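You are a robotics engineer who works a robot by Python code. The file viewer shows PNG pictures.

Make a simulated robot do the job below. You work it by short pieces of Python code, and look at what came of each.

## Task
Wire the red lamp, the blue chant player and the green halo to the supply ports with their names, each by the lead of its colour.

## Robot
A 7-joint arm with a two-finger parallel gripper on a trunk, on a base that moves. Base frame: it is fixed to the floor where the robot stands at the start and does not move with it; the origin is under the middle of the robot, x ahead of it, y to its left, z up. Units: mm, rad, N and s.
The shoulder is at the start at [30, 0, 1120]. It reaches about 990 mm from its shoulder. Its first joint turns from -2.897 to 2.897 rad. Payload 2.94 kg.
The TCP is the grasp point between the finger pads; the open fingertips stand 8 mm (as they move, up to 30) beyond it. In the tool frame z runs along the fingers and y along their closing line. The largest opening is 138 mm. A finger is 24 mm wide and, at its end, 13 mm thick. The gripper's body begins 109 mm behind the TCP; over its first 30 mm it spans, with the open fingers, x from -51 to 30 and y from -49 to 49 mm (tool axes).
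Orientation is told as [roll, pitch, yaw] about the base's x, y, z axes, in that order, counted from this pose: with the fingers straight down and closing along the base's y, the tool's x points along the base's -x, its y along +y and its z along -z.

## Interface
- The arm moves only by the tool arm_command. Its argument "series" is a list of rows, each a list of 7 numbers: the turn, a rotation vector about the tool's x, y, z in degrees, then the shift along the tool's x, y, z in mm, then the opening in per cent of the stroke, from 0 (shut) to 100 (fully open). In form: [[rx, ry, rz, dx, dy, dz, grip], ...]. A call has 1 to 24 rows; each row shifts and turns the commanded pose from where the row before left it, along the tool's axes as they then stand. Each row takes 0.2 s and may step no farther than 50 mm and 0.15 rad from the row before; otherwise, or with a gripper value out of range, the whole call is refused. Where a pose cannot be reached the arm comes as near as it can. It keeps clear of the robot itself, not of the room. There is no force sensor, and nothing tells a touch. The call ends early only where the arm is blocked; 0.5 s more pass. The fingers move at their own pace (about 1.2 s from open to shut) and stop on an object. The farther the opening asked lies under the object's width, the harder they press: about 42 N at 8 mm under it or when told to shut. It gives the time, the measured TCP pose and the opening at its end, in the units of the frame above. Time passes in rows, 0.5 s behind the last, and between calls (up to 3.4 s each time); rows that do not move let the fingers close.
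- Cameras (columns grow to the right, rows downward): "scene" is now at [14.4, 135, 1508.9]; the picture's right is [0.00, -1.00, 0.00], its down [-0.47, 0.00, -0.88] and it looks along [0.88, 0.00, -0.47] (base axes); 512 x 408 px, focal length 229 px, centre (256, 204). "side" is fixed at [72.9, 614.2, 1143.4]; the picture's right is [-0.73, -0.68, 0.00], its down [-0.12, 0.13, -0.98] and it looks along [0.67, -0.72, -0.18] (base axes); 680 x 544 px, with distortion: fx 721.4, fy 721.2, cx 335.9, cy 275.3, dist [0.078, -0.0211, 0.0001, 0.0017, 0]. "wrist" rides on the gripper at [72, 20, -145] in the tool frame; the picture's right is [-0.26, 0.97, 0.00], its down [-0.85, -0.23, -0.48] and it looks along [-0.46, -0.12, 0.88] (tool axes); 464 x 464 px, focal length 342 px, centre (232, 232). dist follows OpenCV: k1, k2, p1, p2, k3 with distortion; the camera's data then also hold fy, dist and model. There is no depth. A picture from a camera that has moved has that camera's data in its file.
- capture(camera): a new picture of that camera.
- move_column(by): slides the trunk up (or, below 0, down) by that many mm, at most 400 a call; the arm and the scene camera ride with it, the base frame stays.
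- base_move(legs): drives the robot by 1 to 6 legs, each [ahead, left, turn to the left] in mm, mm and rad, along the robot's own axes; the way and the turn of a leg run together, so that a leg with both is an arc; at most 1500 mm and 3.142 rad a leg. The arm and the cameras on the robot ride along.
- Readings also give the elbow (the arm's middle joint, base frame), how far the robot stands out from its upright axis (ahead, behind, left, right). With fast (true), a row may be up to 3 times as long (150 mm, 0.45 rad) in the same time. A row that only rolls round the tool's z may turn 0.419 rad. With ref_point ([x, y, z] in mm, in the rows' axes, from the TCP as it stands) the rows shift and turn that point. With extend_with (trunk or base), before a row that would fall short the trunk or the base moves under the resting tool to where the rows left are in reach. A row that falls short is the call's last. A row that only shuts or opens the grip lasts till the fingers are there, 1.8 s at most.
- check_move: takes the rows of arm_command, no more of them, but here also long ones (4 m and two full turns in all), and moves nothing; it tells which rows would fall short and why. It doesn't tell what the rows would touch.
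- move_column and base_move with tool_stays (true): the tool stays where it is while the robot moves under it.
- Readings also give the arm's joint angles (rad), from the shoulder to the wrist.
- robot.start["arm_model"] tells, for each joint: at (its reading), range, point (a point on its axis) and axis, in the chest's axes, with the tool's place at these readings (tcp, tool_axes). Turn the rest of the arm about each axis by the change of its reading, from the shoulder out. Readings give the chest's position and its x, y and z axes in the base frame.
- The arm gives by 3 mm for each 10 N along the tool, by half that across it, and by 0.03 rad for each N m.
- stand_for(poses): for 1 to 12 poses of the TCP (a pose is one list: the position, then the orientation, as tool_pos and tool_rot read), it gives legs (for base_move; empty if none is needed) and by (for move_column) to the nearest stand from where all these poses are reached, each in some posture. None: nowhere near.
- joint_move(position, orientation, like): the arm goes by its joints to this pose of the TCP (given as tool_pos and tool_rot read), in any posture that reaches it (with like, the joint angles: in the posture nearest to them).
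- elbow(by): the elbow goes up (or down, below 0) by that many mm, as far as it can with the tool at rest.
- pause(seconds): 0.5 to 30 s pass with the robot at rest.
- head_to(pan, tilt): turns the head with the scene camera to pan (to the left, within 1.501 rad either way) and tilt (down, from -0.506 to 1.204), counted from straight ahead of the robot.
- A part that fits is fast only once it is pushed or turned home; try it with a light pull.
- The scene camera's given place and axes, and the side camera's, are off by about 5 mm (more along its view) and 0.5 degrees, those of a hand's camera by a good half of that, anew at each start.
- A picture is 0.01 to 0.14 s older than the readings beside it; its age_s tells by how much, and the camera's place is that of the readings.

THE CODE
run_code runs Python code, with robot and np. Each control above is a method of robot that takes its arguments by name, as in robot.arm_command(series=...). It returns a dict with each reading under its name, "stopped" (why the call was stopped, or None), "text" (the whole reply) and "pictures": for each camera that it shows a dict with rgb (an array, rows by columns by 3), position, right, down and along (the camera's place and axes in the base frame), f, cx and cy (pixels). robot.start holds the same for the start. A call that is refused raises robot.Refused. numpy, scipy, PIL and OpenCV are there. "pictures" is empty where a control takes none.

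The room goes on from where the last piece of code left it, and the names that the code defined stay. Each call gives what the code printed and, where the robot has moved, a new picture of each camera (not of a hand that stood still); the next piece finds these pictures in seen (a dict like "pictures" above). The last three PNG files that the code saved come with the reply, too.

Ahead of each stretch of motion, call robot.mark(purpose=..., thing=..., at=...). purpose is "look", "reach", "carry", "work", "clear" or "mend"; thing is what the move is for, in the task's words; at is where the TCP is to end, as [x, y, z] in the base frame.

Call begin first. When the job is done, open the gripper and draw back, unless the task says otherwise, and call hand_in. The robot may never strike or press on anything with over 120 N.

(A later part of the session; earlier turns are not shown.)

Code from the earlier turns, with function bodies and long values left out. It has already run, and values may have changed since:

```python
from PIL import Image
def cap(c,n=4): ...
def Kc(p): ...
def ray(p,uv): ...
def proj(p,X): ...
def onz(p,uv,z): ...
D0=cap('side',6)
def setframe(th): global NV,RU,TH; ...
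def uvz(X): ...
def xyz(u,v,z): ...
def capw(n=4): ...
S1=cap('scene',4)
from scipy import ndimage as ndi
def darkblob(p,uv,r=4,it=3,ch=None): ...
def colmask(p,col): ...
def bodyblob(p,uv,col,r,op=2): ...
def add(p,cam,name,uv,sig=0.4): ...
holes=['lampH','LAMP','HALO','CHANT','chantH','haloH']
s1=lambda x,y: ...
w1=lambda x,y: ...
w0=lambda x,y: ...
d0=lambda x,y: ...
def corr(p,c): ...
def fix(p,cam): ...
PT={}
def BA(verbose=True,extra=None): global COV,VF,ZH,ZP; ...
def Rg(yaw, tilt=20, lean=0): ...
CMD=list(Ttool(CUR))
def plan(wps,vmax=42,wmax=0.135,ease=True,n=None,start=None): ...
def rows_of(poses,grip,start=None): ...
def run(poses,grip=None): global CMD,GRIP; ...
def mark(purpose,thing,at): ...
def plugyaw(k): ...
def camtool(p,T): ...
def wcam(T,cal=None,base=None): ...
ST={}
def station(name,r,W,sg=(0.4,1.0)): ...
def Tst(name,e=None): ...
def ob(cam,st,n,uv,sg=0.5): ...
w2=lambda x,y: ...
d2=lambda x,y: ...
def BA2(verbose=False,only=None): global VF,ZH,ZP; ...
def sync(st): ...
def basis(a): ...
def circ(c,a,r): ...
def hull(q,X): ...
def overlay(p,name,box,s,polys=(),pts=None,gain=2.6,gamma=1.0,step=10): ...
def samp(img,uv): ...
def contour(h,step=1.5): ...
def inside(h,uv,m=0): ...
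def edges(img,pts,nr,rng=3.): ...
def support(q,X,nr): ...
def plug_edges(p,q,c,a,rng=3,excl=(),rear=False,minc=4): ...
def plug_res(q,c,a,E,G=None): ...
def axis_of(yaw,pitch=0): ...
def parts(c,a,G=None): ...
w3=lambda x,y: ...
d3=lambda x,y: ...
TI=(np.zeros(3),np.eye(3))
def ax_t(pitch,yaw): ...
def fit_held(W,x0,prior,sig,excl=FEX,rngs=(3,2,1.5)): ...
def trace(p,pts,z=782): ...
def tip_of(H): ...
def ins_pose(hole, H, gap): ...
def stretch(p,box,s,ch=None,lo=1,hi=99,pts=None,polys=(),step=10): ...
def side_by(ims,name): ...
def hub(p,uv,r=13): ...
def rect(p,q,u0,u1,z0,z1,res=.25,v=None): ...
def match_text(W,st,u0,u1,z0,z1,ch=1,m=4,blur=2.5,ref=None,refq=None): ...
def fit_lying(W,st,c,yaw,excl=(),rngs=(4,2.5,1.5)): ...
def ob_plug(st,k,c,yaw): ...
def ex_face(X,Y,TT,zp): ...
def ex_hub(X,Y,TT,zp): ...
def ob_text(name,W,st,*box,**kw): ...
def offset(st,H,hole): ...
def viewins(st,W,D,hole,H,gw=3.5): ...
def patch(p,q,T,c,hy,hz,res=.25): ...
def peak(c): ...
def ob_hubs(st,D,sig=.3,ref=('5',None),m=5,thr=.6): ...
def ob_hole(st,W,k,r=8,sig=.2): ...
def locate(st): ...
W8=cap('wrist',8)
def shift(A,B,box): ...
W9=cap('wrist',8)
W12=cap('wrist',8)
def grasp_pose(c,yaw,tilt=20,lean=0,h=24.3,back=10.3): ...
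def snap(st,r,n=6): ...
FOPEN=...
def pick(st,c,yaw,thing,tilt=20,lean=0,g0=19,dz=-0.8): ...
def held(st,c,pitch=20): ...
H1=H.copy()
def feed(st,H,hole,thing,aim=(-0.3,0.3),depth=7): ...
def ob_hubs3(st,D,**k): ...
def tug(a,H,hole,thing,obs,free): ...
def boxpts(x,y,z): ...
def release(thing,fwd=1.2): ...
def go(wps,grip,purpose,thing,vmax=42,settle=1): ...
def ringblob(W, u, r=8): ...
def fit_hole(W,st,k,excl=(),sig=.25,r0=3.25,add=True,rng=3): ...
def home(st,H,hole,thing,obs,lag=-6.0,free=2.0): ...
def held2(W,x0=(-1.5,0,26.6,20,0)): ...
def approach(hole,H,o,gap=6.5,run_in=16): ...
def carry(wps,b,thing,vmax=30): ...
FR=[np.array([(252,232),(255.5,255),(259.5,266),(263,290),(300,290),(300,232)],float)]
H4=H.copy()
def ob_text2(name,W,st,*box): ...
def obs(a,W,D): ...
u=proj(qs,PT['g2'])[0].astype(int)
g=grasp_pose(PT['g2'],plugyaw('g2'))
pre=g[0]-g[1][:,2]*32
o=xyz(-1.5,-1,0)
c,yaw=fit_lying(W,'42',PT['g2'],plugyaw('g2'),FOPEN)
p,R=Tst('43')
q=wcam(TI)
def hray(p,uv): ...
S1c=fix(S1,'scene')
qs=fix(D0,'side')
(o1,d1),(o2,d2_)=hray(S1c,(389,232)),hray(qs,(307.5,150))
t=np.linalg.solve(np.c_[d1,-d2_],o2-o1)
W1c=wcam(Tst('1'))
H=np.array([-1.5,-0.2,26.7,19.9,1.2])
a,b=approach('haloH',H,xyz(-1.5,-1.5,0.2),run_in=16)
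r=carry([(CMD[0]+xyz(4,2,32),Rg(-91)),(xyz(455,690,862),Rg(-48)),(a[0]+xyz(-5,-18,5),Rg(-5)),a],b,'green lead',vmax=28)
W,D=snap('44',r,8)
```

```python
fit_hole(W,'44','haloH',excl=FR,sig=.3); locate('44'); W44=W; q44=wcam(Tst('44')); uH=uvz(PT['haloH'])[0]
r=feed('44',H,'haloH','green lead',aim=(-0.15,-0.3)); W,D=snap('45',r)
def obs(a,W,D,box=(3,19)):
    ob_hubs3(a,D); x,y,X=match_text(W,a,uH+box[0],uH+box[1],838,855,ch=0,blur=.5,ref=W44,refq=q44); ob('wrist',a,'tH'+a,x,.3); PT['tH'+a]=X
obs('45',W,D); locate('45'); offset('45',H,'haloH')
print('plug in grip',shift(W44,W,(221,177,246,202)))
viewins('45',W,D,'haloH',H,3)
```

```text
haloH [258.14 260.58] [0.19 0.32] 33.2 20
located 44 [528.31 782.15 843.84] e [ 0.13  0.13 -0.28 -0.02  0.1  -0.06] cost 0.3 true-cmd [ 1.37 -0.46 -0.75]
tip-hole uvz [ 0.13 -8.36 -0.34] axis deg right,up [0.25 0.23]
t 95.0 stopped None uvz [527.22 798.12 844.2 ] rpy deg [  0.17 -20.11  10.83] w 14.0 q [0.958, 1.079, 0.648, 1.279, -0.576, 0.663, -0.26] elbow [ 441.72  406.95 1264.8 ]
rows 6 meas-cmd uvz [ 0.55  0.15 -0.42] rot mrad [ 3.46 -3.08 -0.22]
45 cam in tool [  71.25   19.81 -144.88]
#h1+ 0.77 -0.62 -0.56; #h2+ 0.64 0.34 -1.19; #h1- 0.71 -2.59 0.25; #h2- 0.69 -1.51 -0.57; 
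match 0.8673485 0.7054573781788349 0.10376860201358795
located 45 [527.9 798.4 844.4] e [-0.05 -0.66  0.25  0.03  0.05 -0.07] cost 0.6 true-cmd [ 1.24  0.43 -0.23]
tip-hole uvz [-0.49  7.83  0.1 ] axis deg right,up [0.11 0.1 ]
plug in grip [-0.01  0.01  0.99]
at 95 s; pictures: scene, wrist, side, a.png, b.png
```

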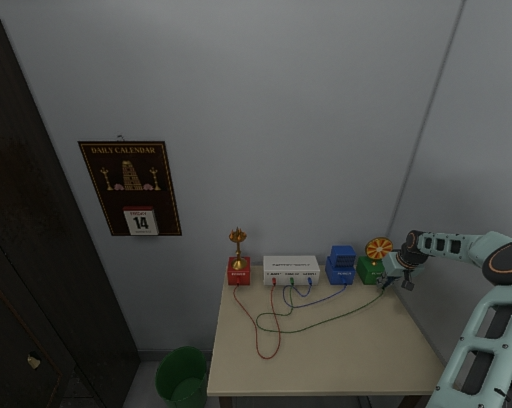

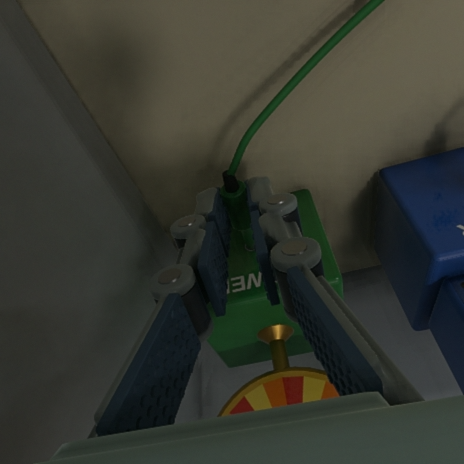

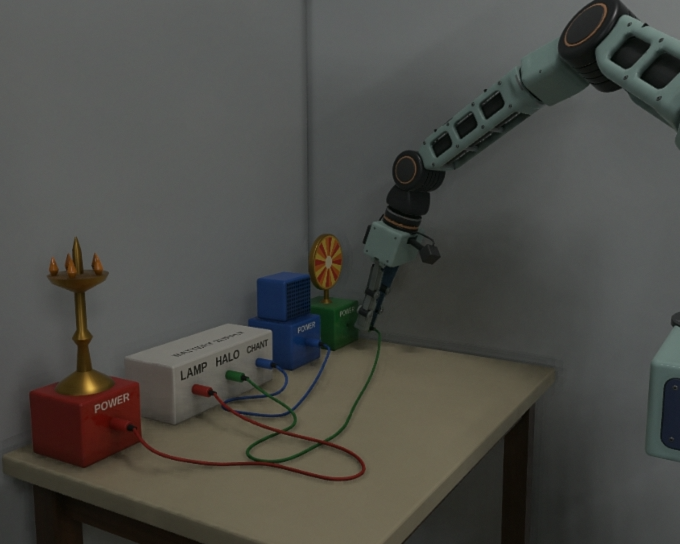

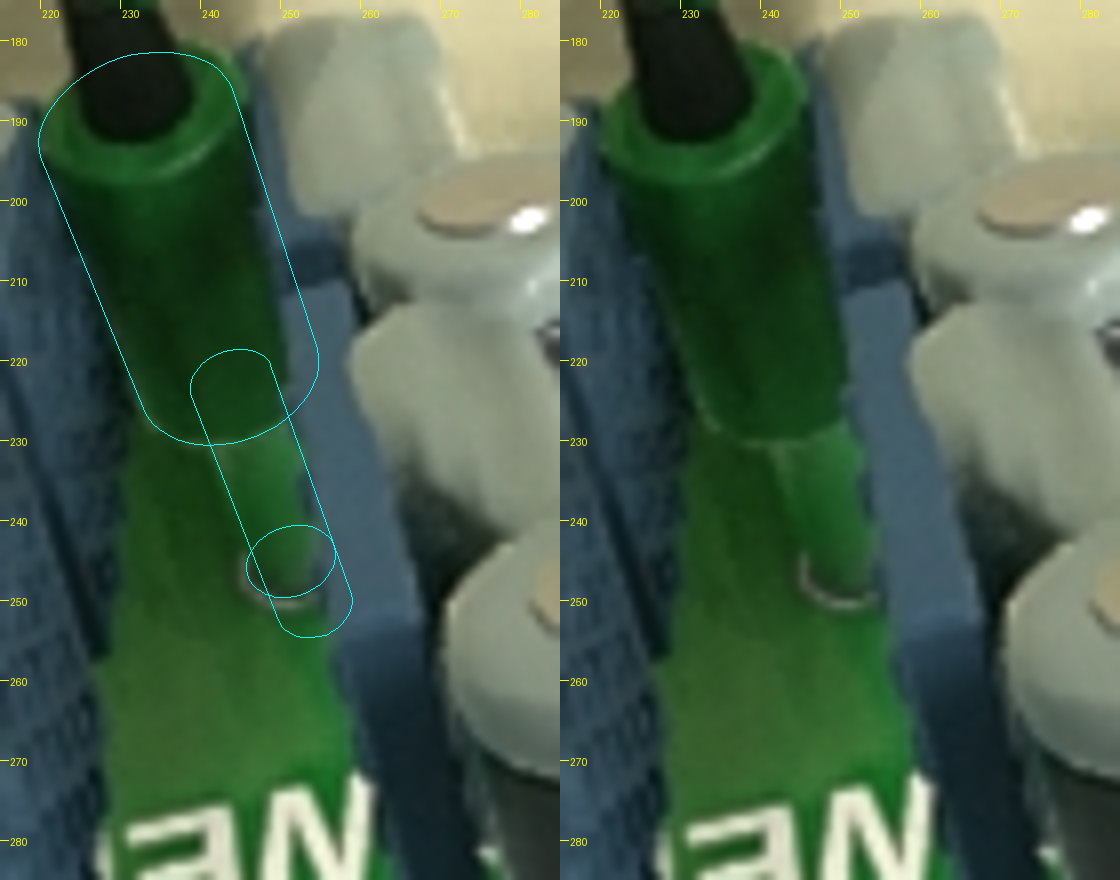

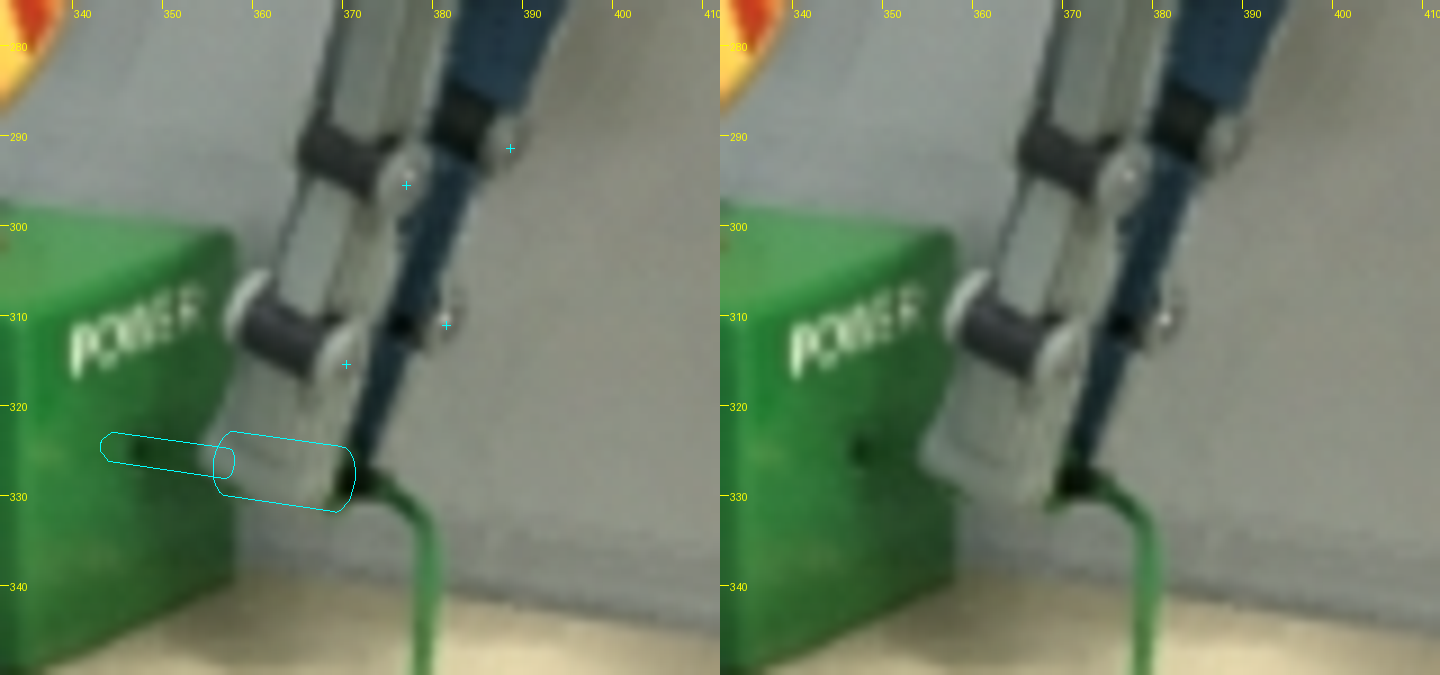

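```python
W44=W; q44=wcam(Tst('45'))
home('45',H,'haloH','green lead',lambda a,W,D:obs(a,W,D,(-1,13)),lag=-7.6,free=0.6)
st=list(ST)[-1]; print('halo',shift(D0,ST[st]['D'],(305,232,335,300)))
viewins(st,ST[st]['W'],ST[st]['D'],'haloH',H,3.5)
```

```text
tip-hole uvz [-0.49  7.83  0.1 ] axis deg right,up [0.11 0.1 ]
rem 22.066031141558724 over 8.028481041721937
t 96.7 stopped None uvz [528.99 820.24 845.3 ] rpy deg [ -0.11 -18.91  11.12] w 14.0 q [0.894, 1.136, 0.641, 1.14, -0.569, 0.747, -0.278] elbow [ 431.1  430.4 1247.5]
rows 8 meas-cmd uvz [ 2.33 -7.83  0.68] rot mrad [-5.16 16.64  3.09]
46 cam in tool [  71.81   21.33 -144.3 ]
#h1+ 0.75 0.7 -0.41; #h2+ 0.7 1.36 -0.69; #h1- 0.72 -0.34 0.39; #h2- 0.63 0.37 0.09; 
match 0.72019774 0.03657517954707146 -0.24863997427746654
located 46 [528.1  820.52 844.76] e [-0.08 -0.02 -0.12  0.03  0.08 -0.06] cost 0.4 true-cmd [ 1.43 -7.54  0.13]
tip-hole uvz [-0.49 29.44 -0.61] axis deg right,up [-0.17 -1.07]
plug in grip [-0.29 -0.15  0.93]
back 9.744749398565993
t 97.5 stopped None uvz [528.91 819.84 845.1 ] rpy deg [ -0.29 -19.71  11.29] w 14.0 q [0.908, 1.121, 0.639, 1.176, -0.571, 0.712, -0.272] elbow [ 435.82  425.7  1252.4 ]
rows 3 meas-cmd uvz [2.24 1.52 0.48] rot mrad [-5.26  2.35  5.06]
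47 cam in tool [  72.67   20.71 -144.37]
#h1+ 0.74 1.93 -0.56; #h2+ 0.69 3.23 -1.06; #h1- 0.69 1.67 -0.33; #h2- 0.71 1.56 0.04; 
match 0.7338986 -0.36708570271730423 0.03012794442474842
located 47 [528.1  820.08 844.53] e [ 0.17  0.37 -0.12  0.02  0.07 -0.05] cost 0.6 true-cmd [ 1.43  1.76 -0.1 ]
tip-hole uvz [-0.46 29.38 -0.06] axis deg right,up [-0.26 -0.22]
plug in grip [-0.05  0.09  0.98]
halo [ 0.02 -0.02  0.99]
at 98 s; pictures: scene, wrist, side, a.png, b.png
```

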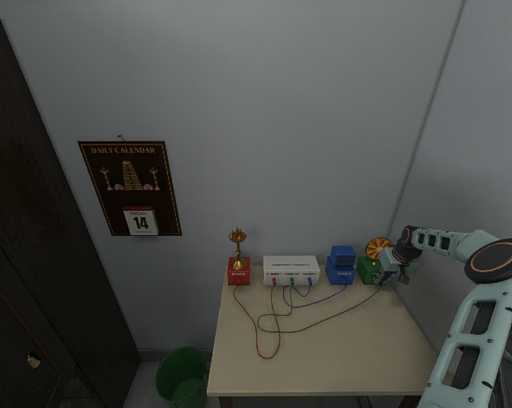

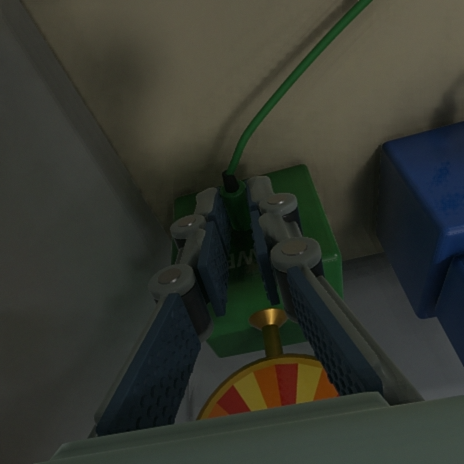

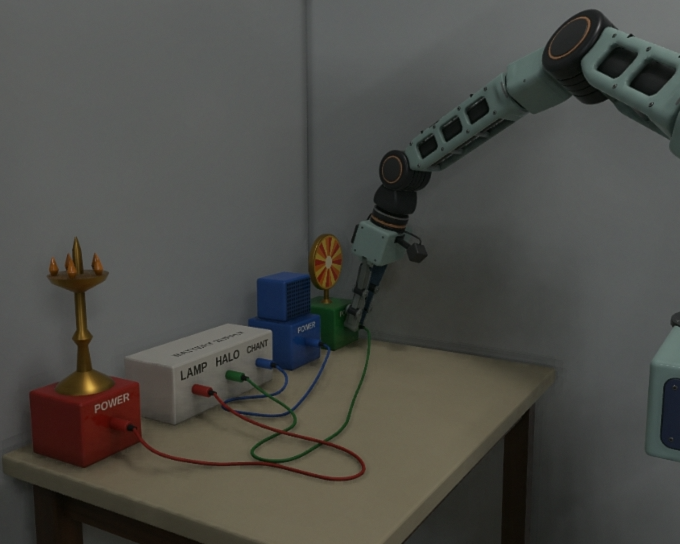

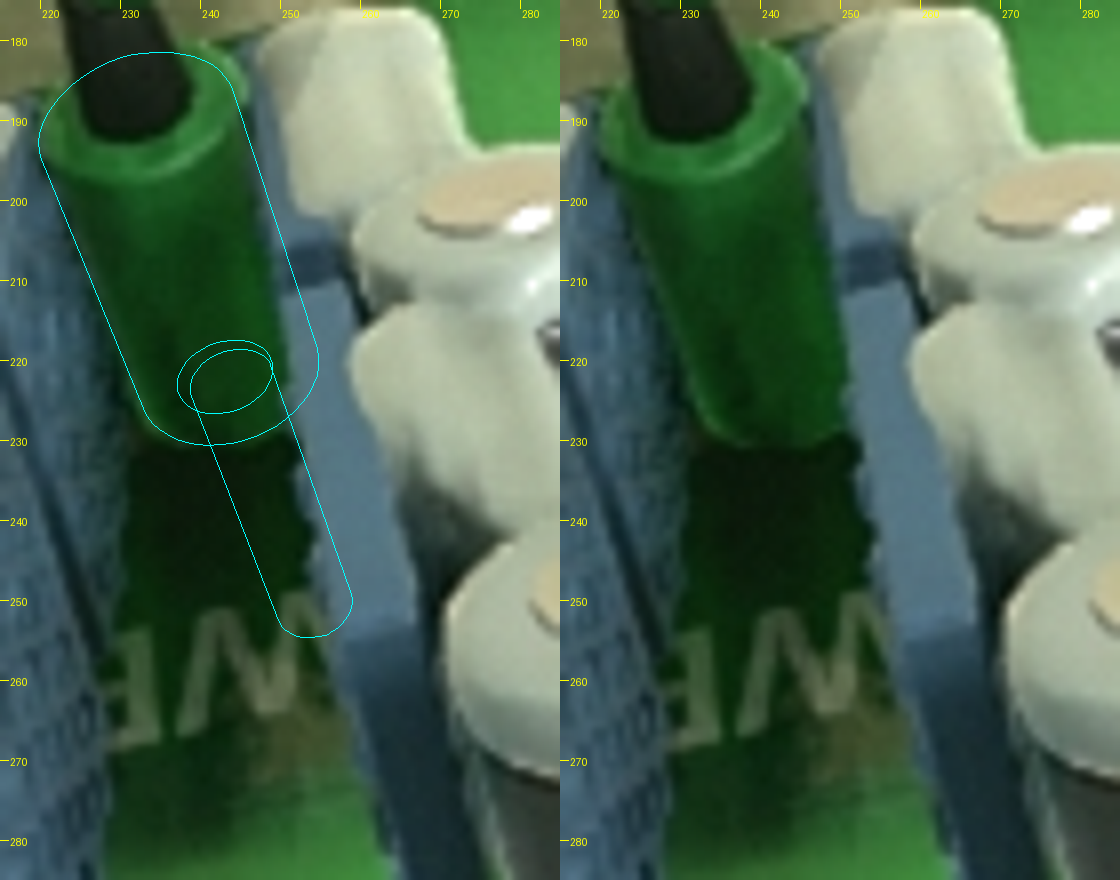

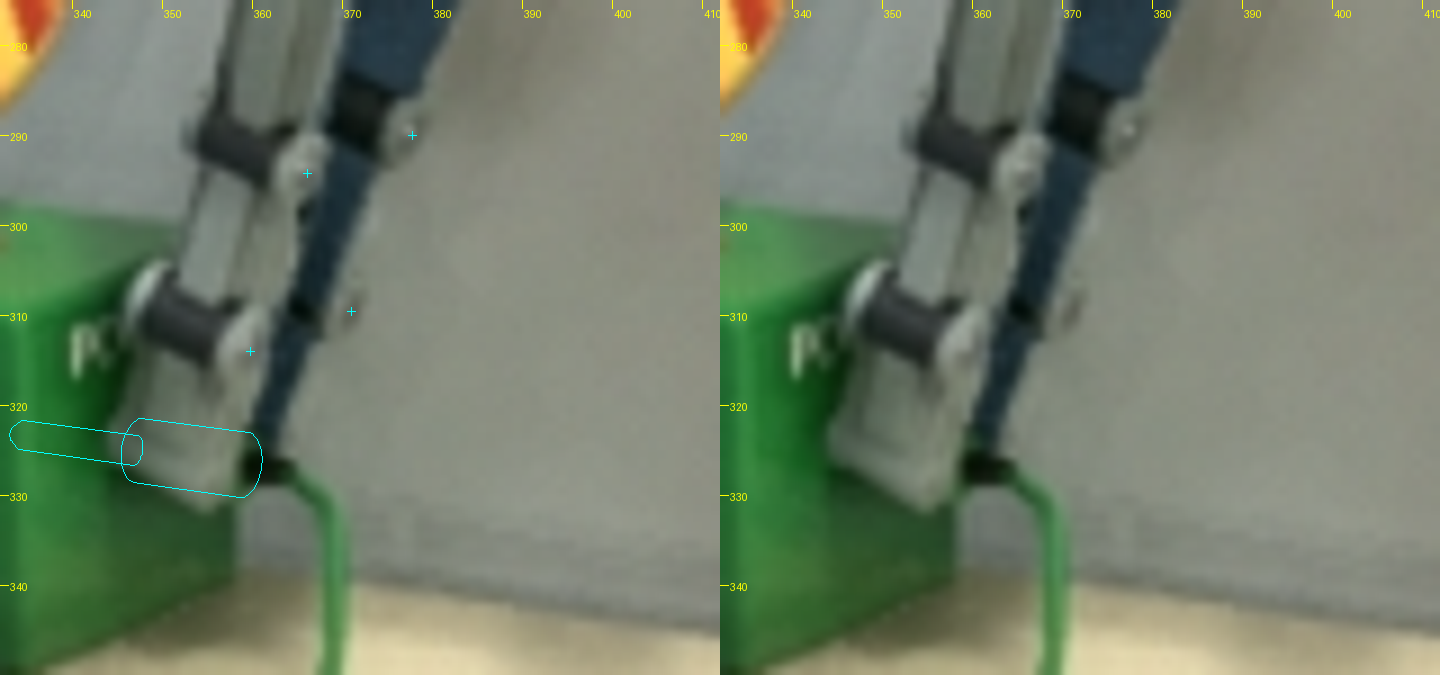

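```python
def gray(W,ch): 
    q=dict(W); g=W['rgb'].astype(float)@np.array(ch,float); q['rgb']=np.repeat(g[...,None],3,2); return q
WL,WB,WG=W12,ST['34']['W'],ST['47']['W']
def hp(W,ch):
    q=gray(W,ch); q['rgb']=q['rgb']-ndi.gaussian_filter(q['rgb'],(3,3,0)); return q
tl,tb,tg=hp(WL,(0,.3,1)),hp(WB,(1,0,0)),hp(WG,(.5,0,1))
def dark(W):
    q=dict(W); q['rgb']=np.repeat(np.log(W['rgb'].max(2)+3)[...,None],3,2); return q
for n,t,W_ in (('blue',tb,WB),('green',tg,WG)):
    print(n,'text',shift(tl,t,(232,247,253,271)),'relief',shift(dark(WL),dark(W_),(223,183,242,196)))
print('lamp 8 (3.3 short) text',shift(tl,hp(W8,(0,.3,1)),(232,247,253,271)),'lamp 9 (2.2 short)',shift(tl,hp(W9,(0,.3,1)),(232,247,253,271)))
side_by([overlay(W_,None,(215,175,270,280),8,gain=3.5,gamma=.7) for W_ in (WL,WB,WG)],'a.png')
print(H1,H4,H)
```

```text
blue text [0.51 0.39 0.93] relief [0.02 0.98 0.99]
green text [ 0.4  -0.64  0.92] relief [-0.08 -0.09  0.99]
lamp 8 (3.3 short) text [1.39 3.62 0.91] lamp 9 (2.2 short) [0.74 2.19 0.94]
[-1.64 -0.17 26.8  19.51  0.11] [-2.05 -0.12 26.6  19.95  0.7 ] [-1.5 -0.2 26.7 19.9  1.2]
at 98 s; pictures: a.png
```

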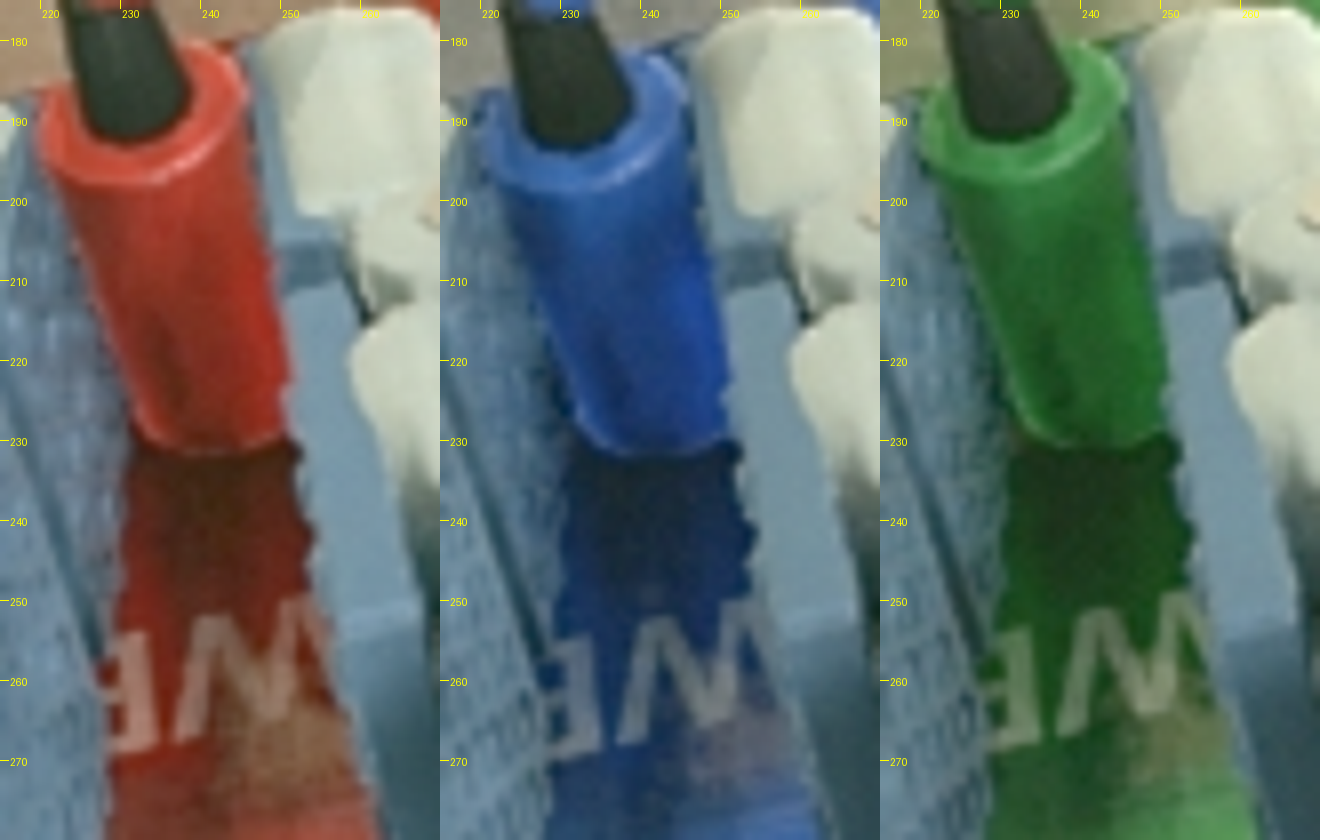

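```python
c0=CMD[0]+NV*0.6; z=CMD[1][:,2]; R=CMD[1]
first=[(c0,R),(c0,R),(c0-z*8,R),(c0-z*26,R)]
end=xyz(420,660,1000)
rest=plan([(xyz(515,780,910),R),(end,Rg(0,10))],vmax=42,start=first[-1],ease=False)
rest=plan([(xyz(515,780,910),R),(end,Rg(0,10))],vmax=40,start=first[-1])[1:]
ps=first+rest; gs=[0,19,19,19]+[19 if uvz(p)[0]>480 else 100 for p,_ in rest]
print(np.array([np.r_[uvz(p),g_] for (p,_),g_ in zip(ps,gs)]))
ck=robot.check_move(series=rows_of(ps,gs))['text']; print(ck); assert ck.startswith('every')
mark('clear','green lead',end); r=run(ps,gs)
W,D=snap('48',r,8); S=cap('scene',8)
qs=fix(D0,'side'); pl=[hull(qs,parts(PT[k]-NV*13.1,NV)[0]) for k in holes]
overlay(D,'a.png',(20,220,400,500),3.6,gain=2,step=None)
tiles=[]
for k,h in zip(holes,pl):
    u=proj(qs,PT[k]-NV*15)[0]; tiles.append(overlay(D,None,(u[0]-20,u[1]-14,u[0]+22,u[1]+14),10,[h],gain=2.5,step=None))
o=Image.new('RGB',(1260,560))
for i,t in enumerate(tiles): o.paste(t,(420*(i%3),280*(i//3)))
o.save('b.png'); overlay(S,'c.png',(200,220,470,400),5,gain=1.6,step=None)
for n,b in (('lamp',(45,232,100,285)),('supply',(122,345,170,420)),('player',(250,275,290,325)),('halo',(305,232,345,300))): print(n,shift(D0,D,b))
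```

```text
[[ 526.67  818.92  844.62    0.  ]
 [ 526.67  818.92  844.62   19.  ]
 [ 526.61  816.2   852.15   19.  ]
 [ 526.48  810.07  869.07   19.  ]
 [ 518.55  788.19  900.64   19.  ]
 [ 506.48  763.01  927.05   19.  ]
 [ 489.97  737.51  950.62   19.  ]
 [ 469.67  711.97  970.98  100.  ]
 [ 446.29  686.3   987.51  100.  ]
 [ 427.94  667.74  996.8   100.  ]
 [ 420.    660.   1000.    100.  ]]
every row is in reach
t 100.4 stopped None uvz [ 419.37  662.41 1000.9 ] rpy deg [ -0.11 -10.03  11.8 ] w 137.8 q [1.143, 0.51, 0.81, 1.792, -0.387, 0.85, -0.195] elbow [ 350.15  309.48 1424.6 ]
rows 11 meas-cmd uvz [-0.63  2.41  0.9 ] rot mrad [-1.83 -0.86 -5.54]
48 cam in tool [  74.39   19.25 -144.39]
lamp [ 0.01 -0.    1.  ]
supply [0.01 0.02 1.  ]
player [-0.02 -0.01  1.  ]
halo [ 0.   -0.01  1.  ]
at 100 s; pictures: scene, wrist, side, a.png, b.png, c.png
```

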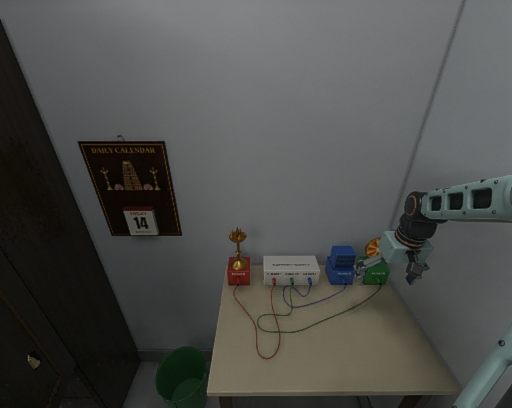

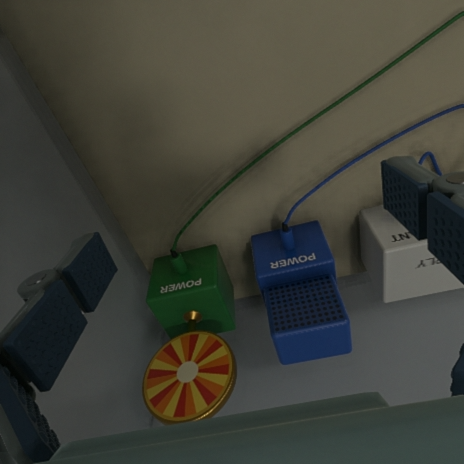

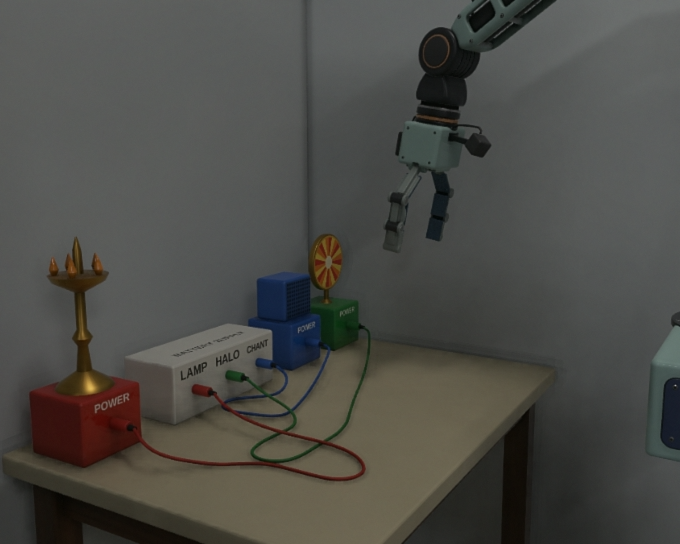

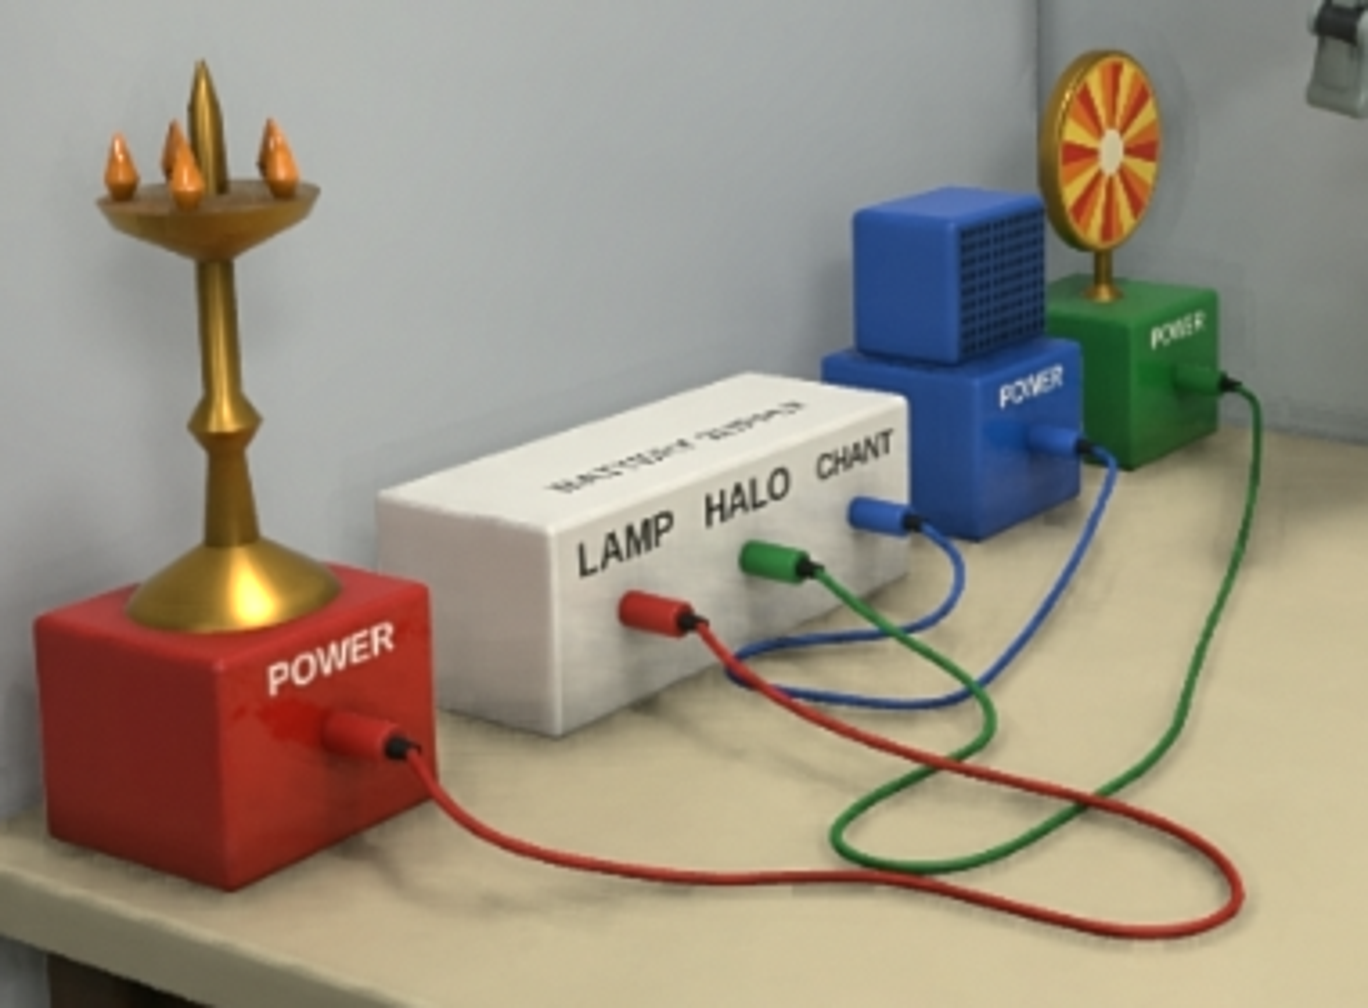

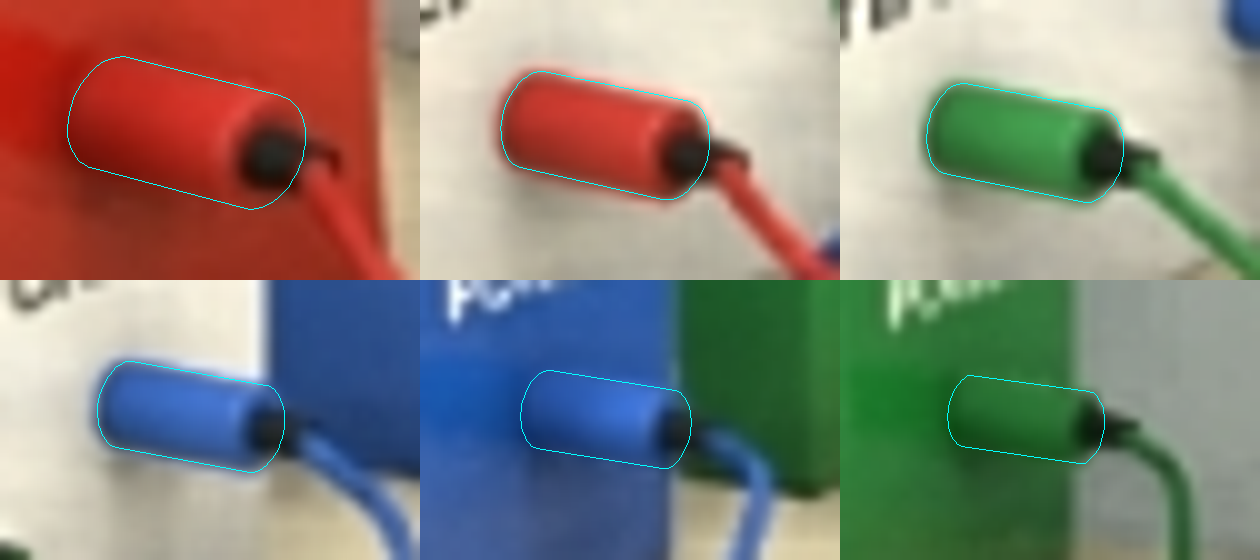

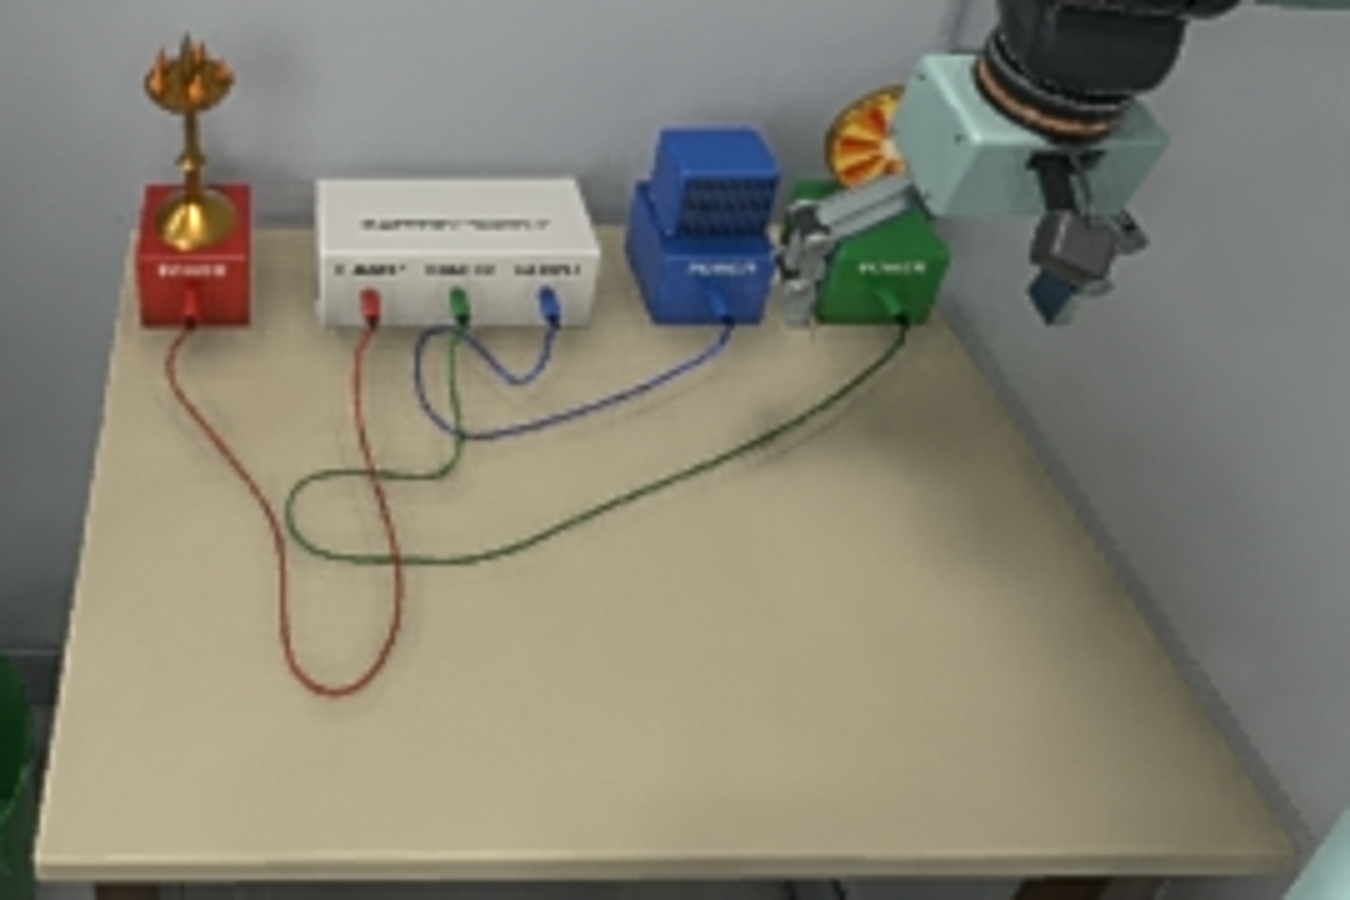

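Request:
hand_in()

```text
Handed in.
```

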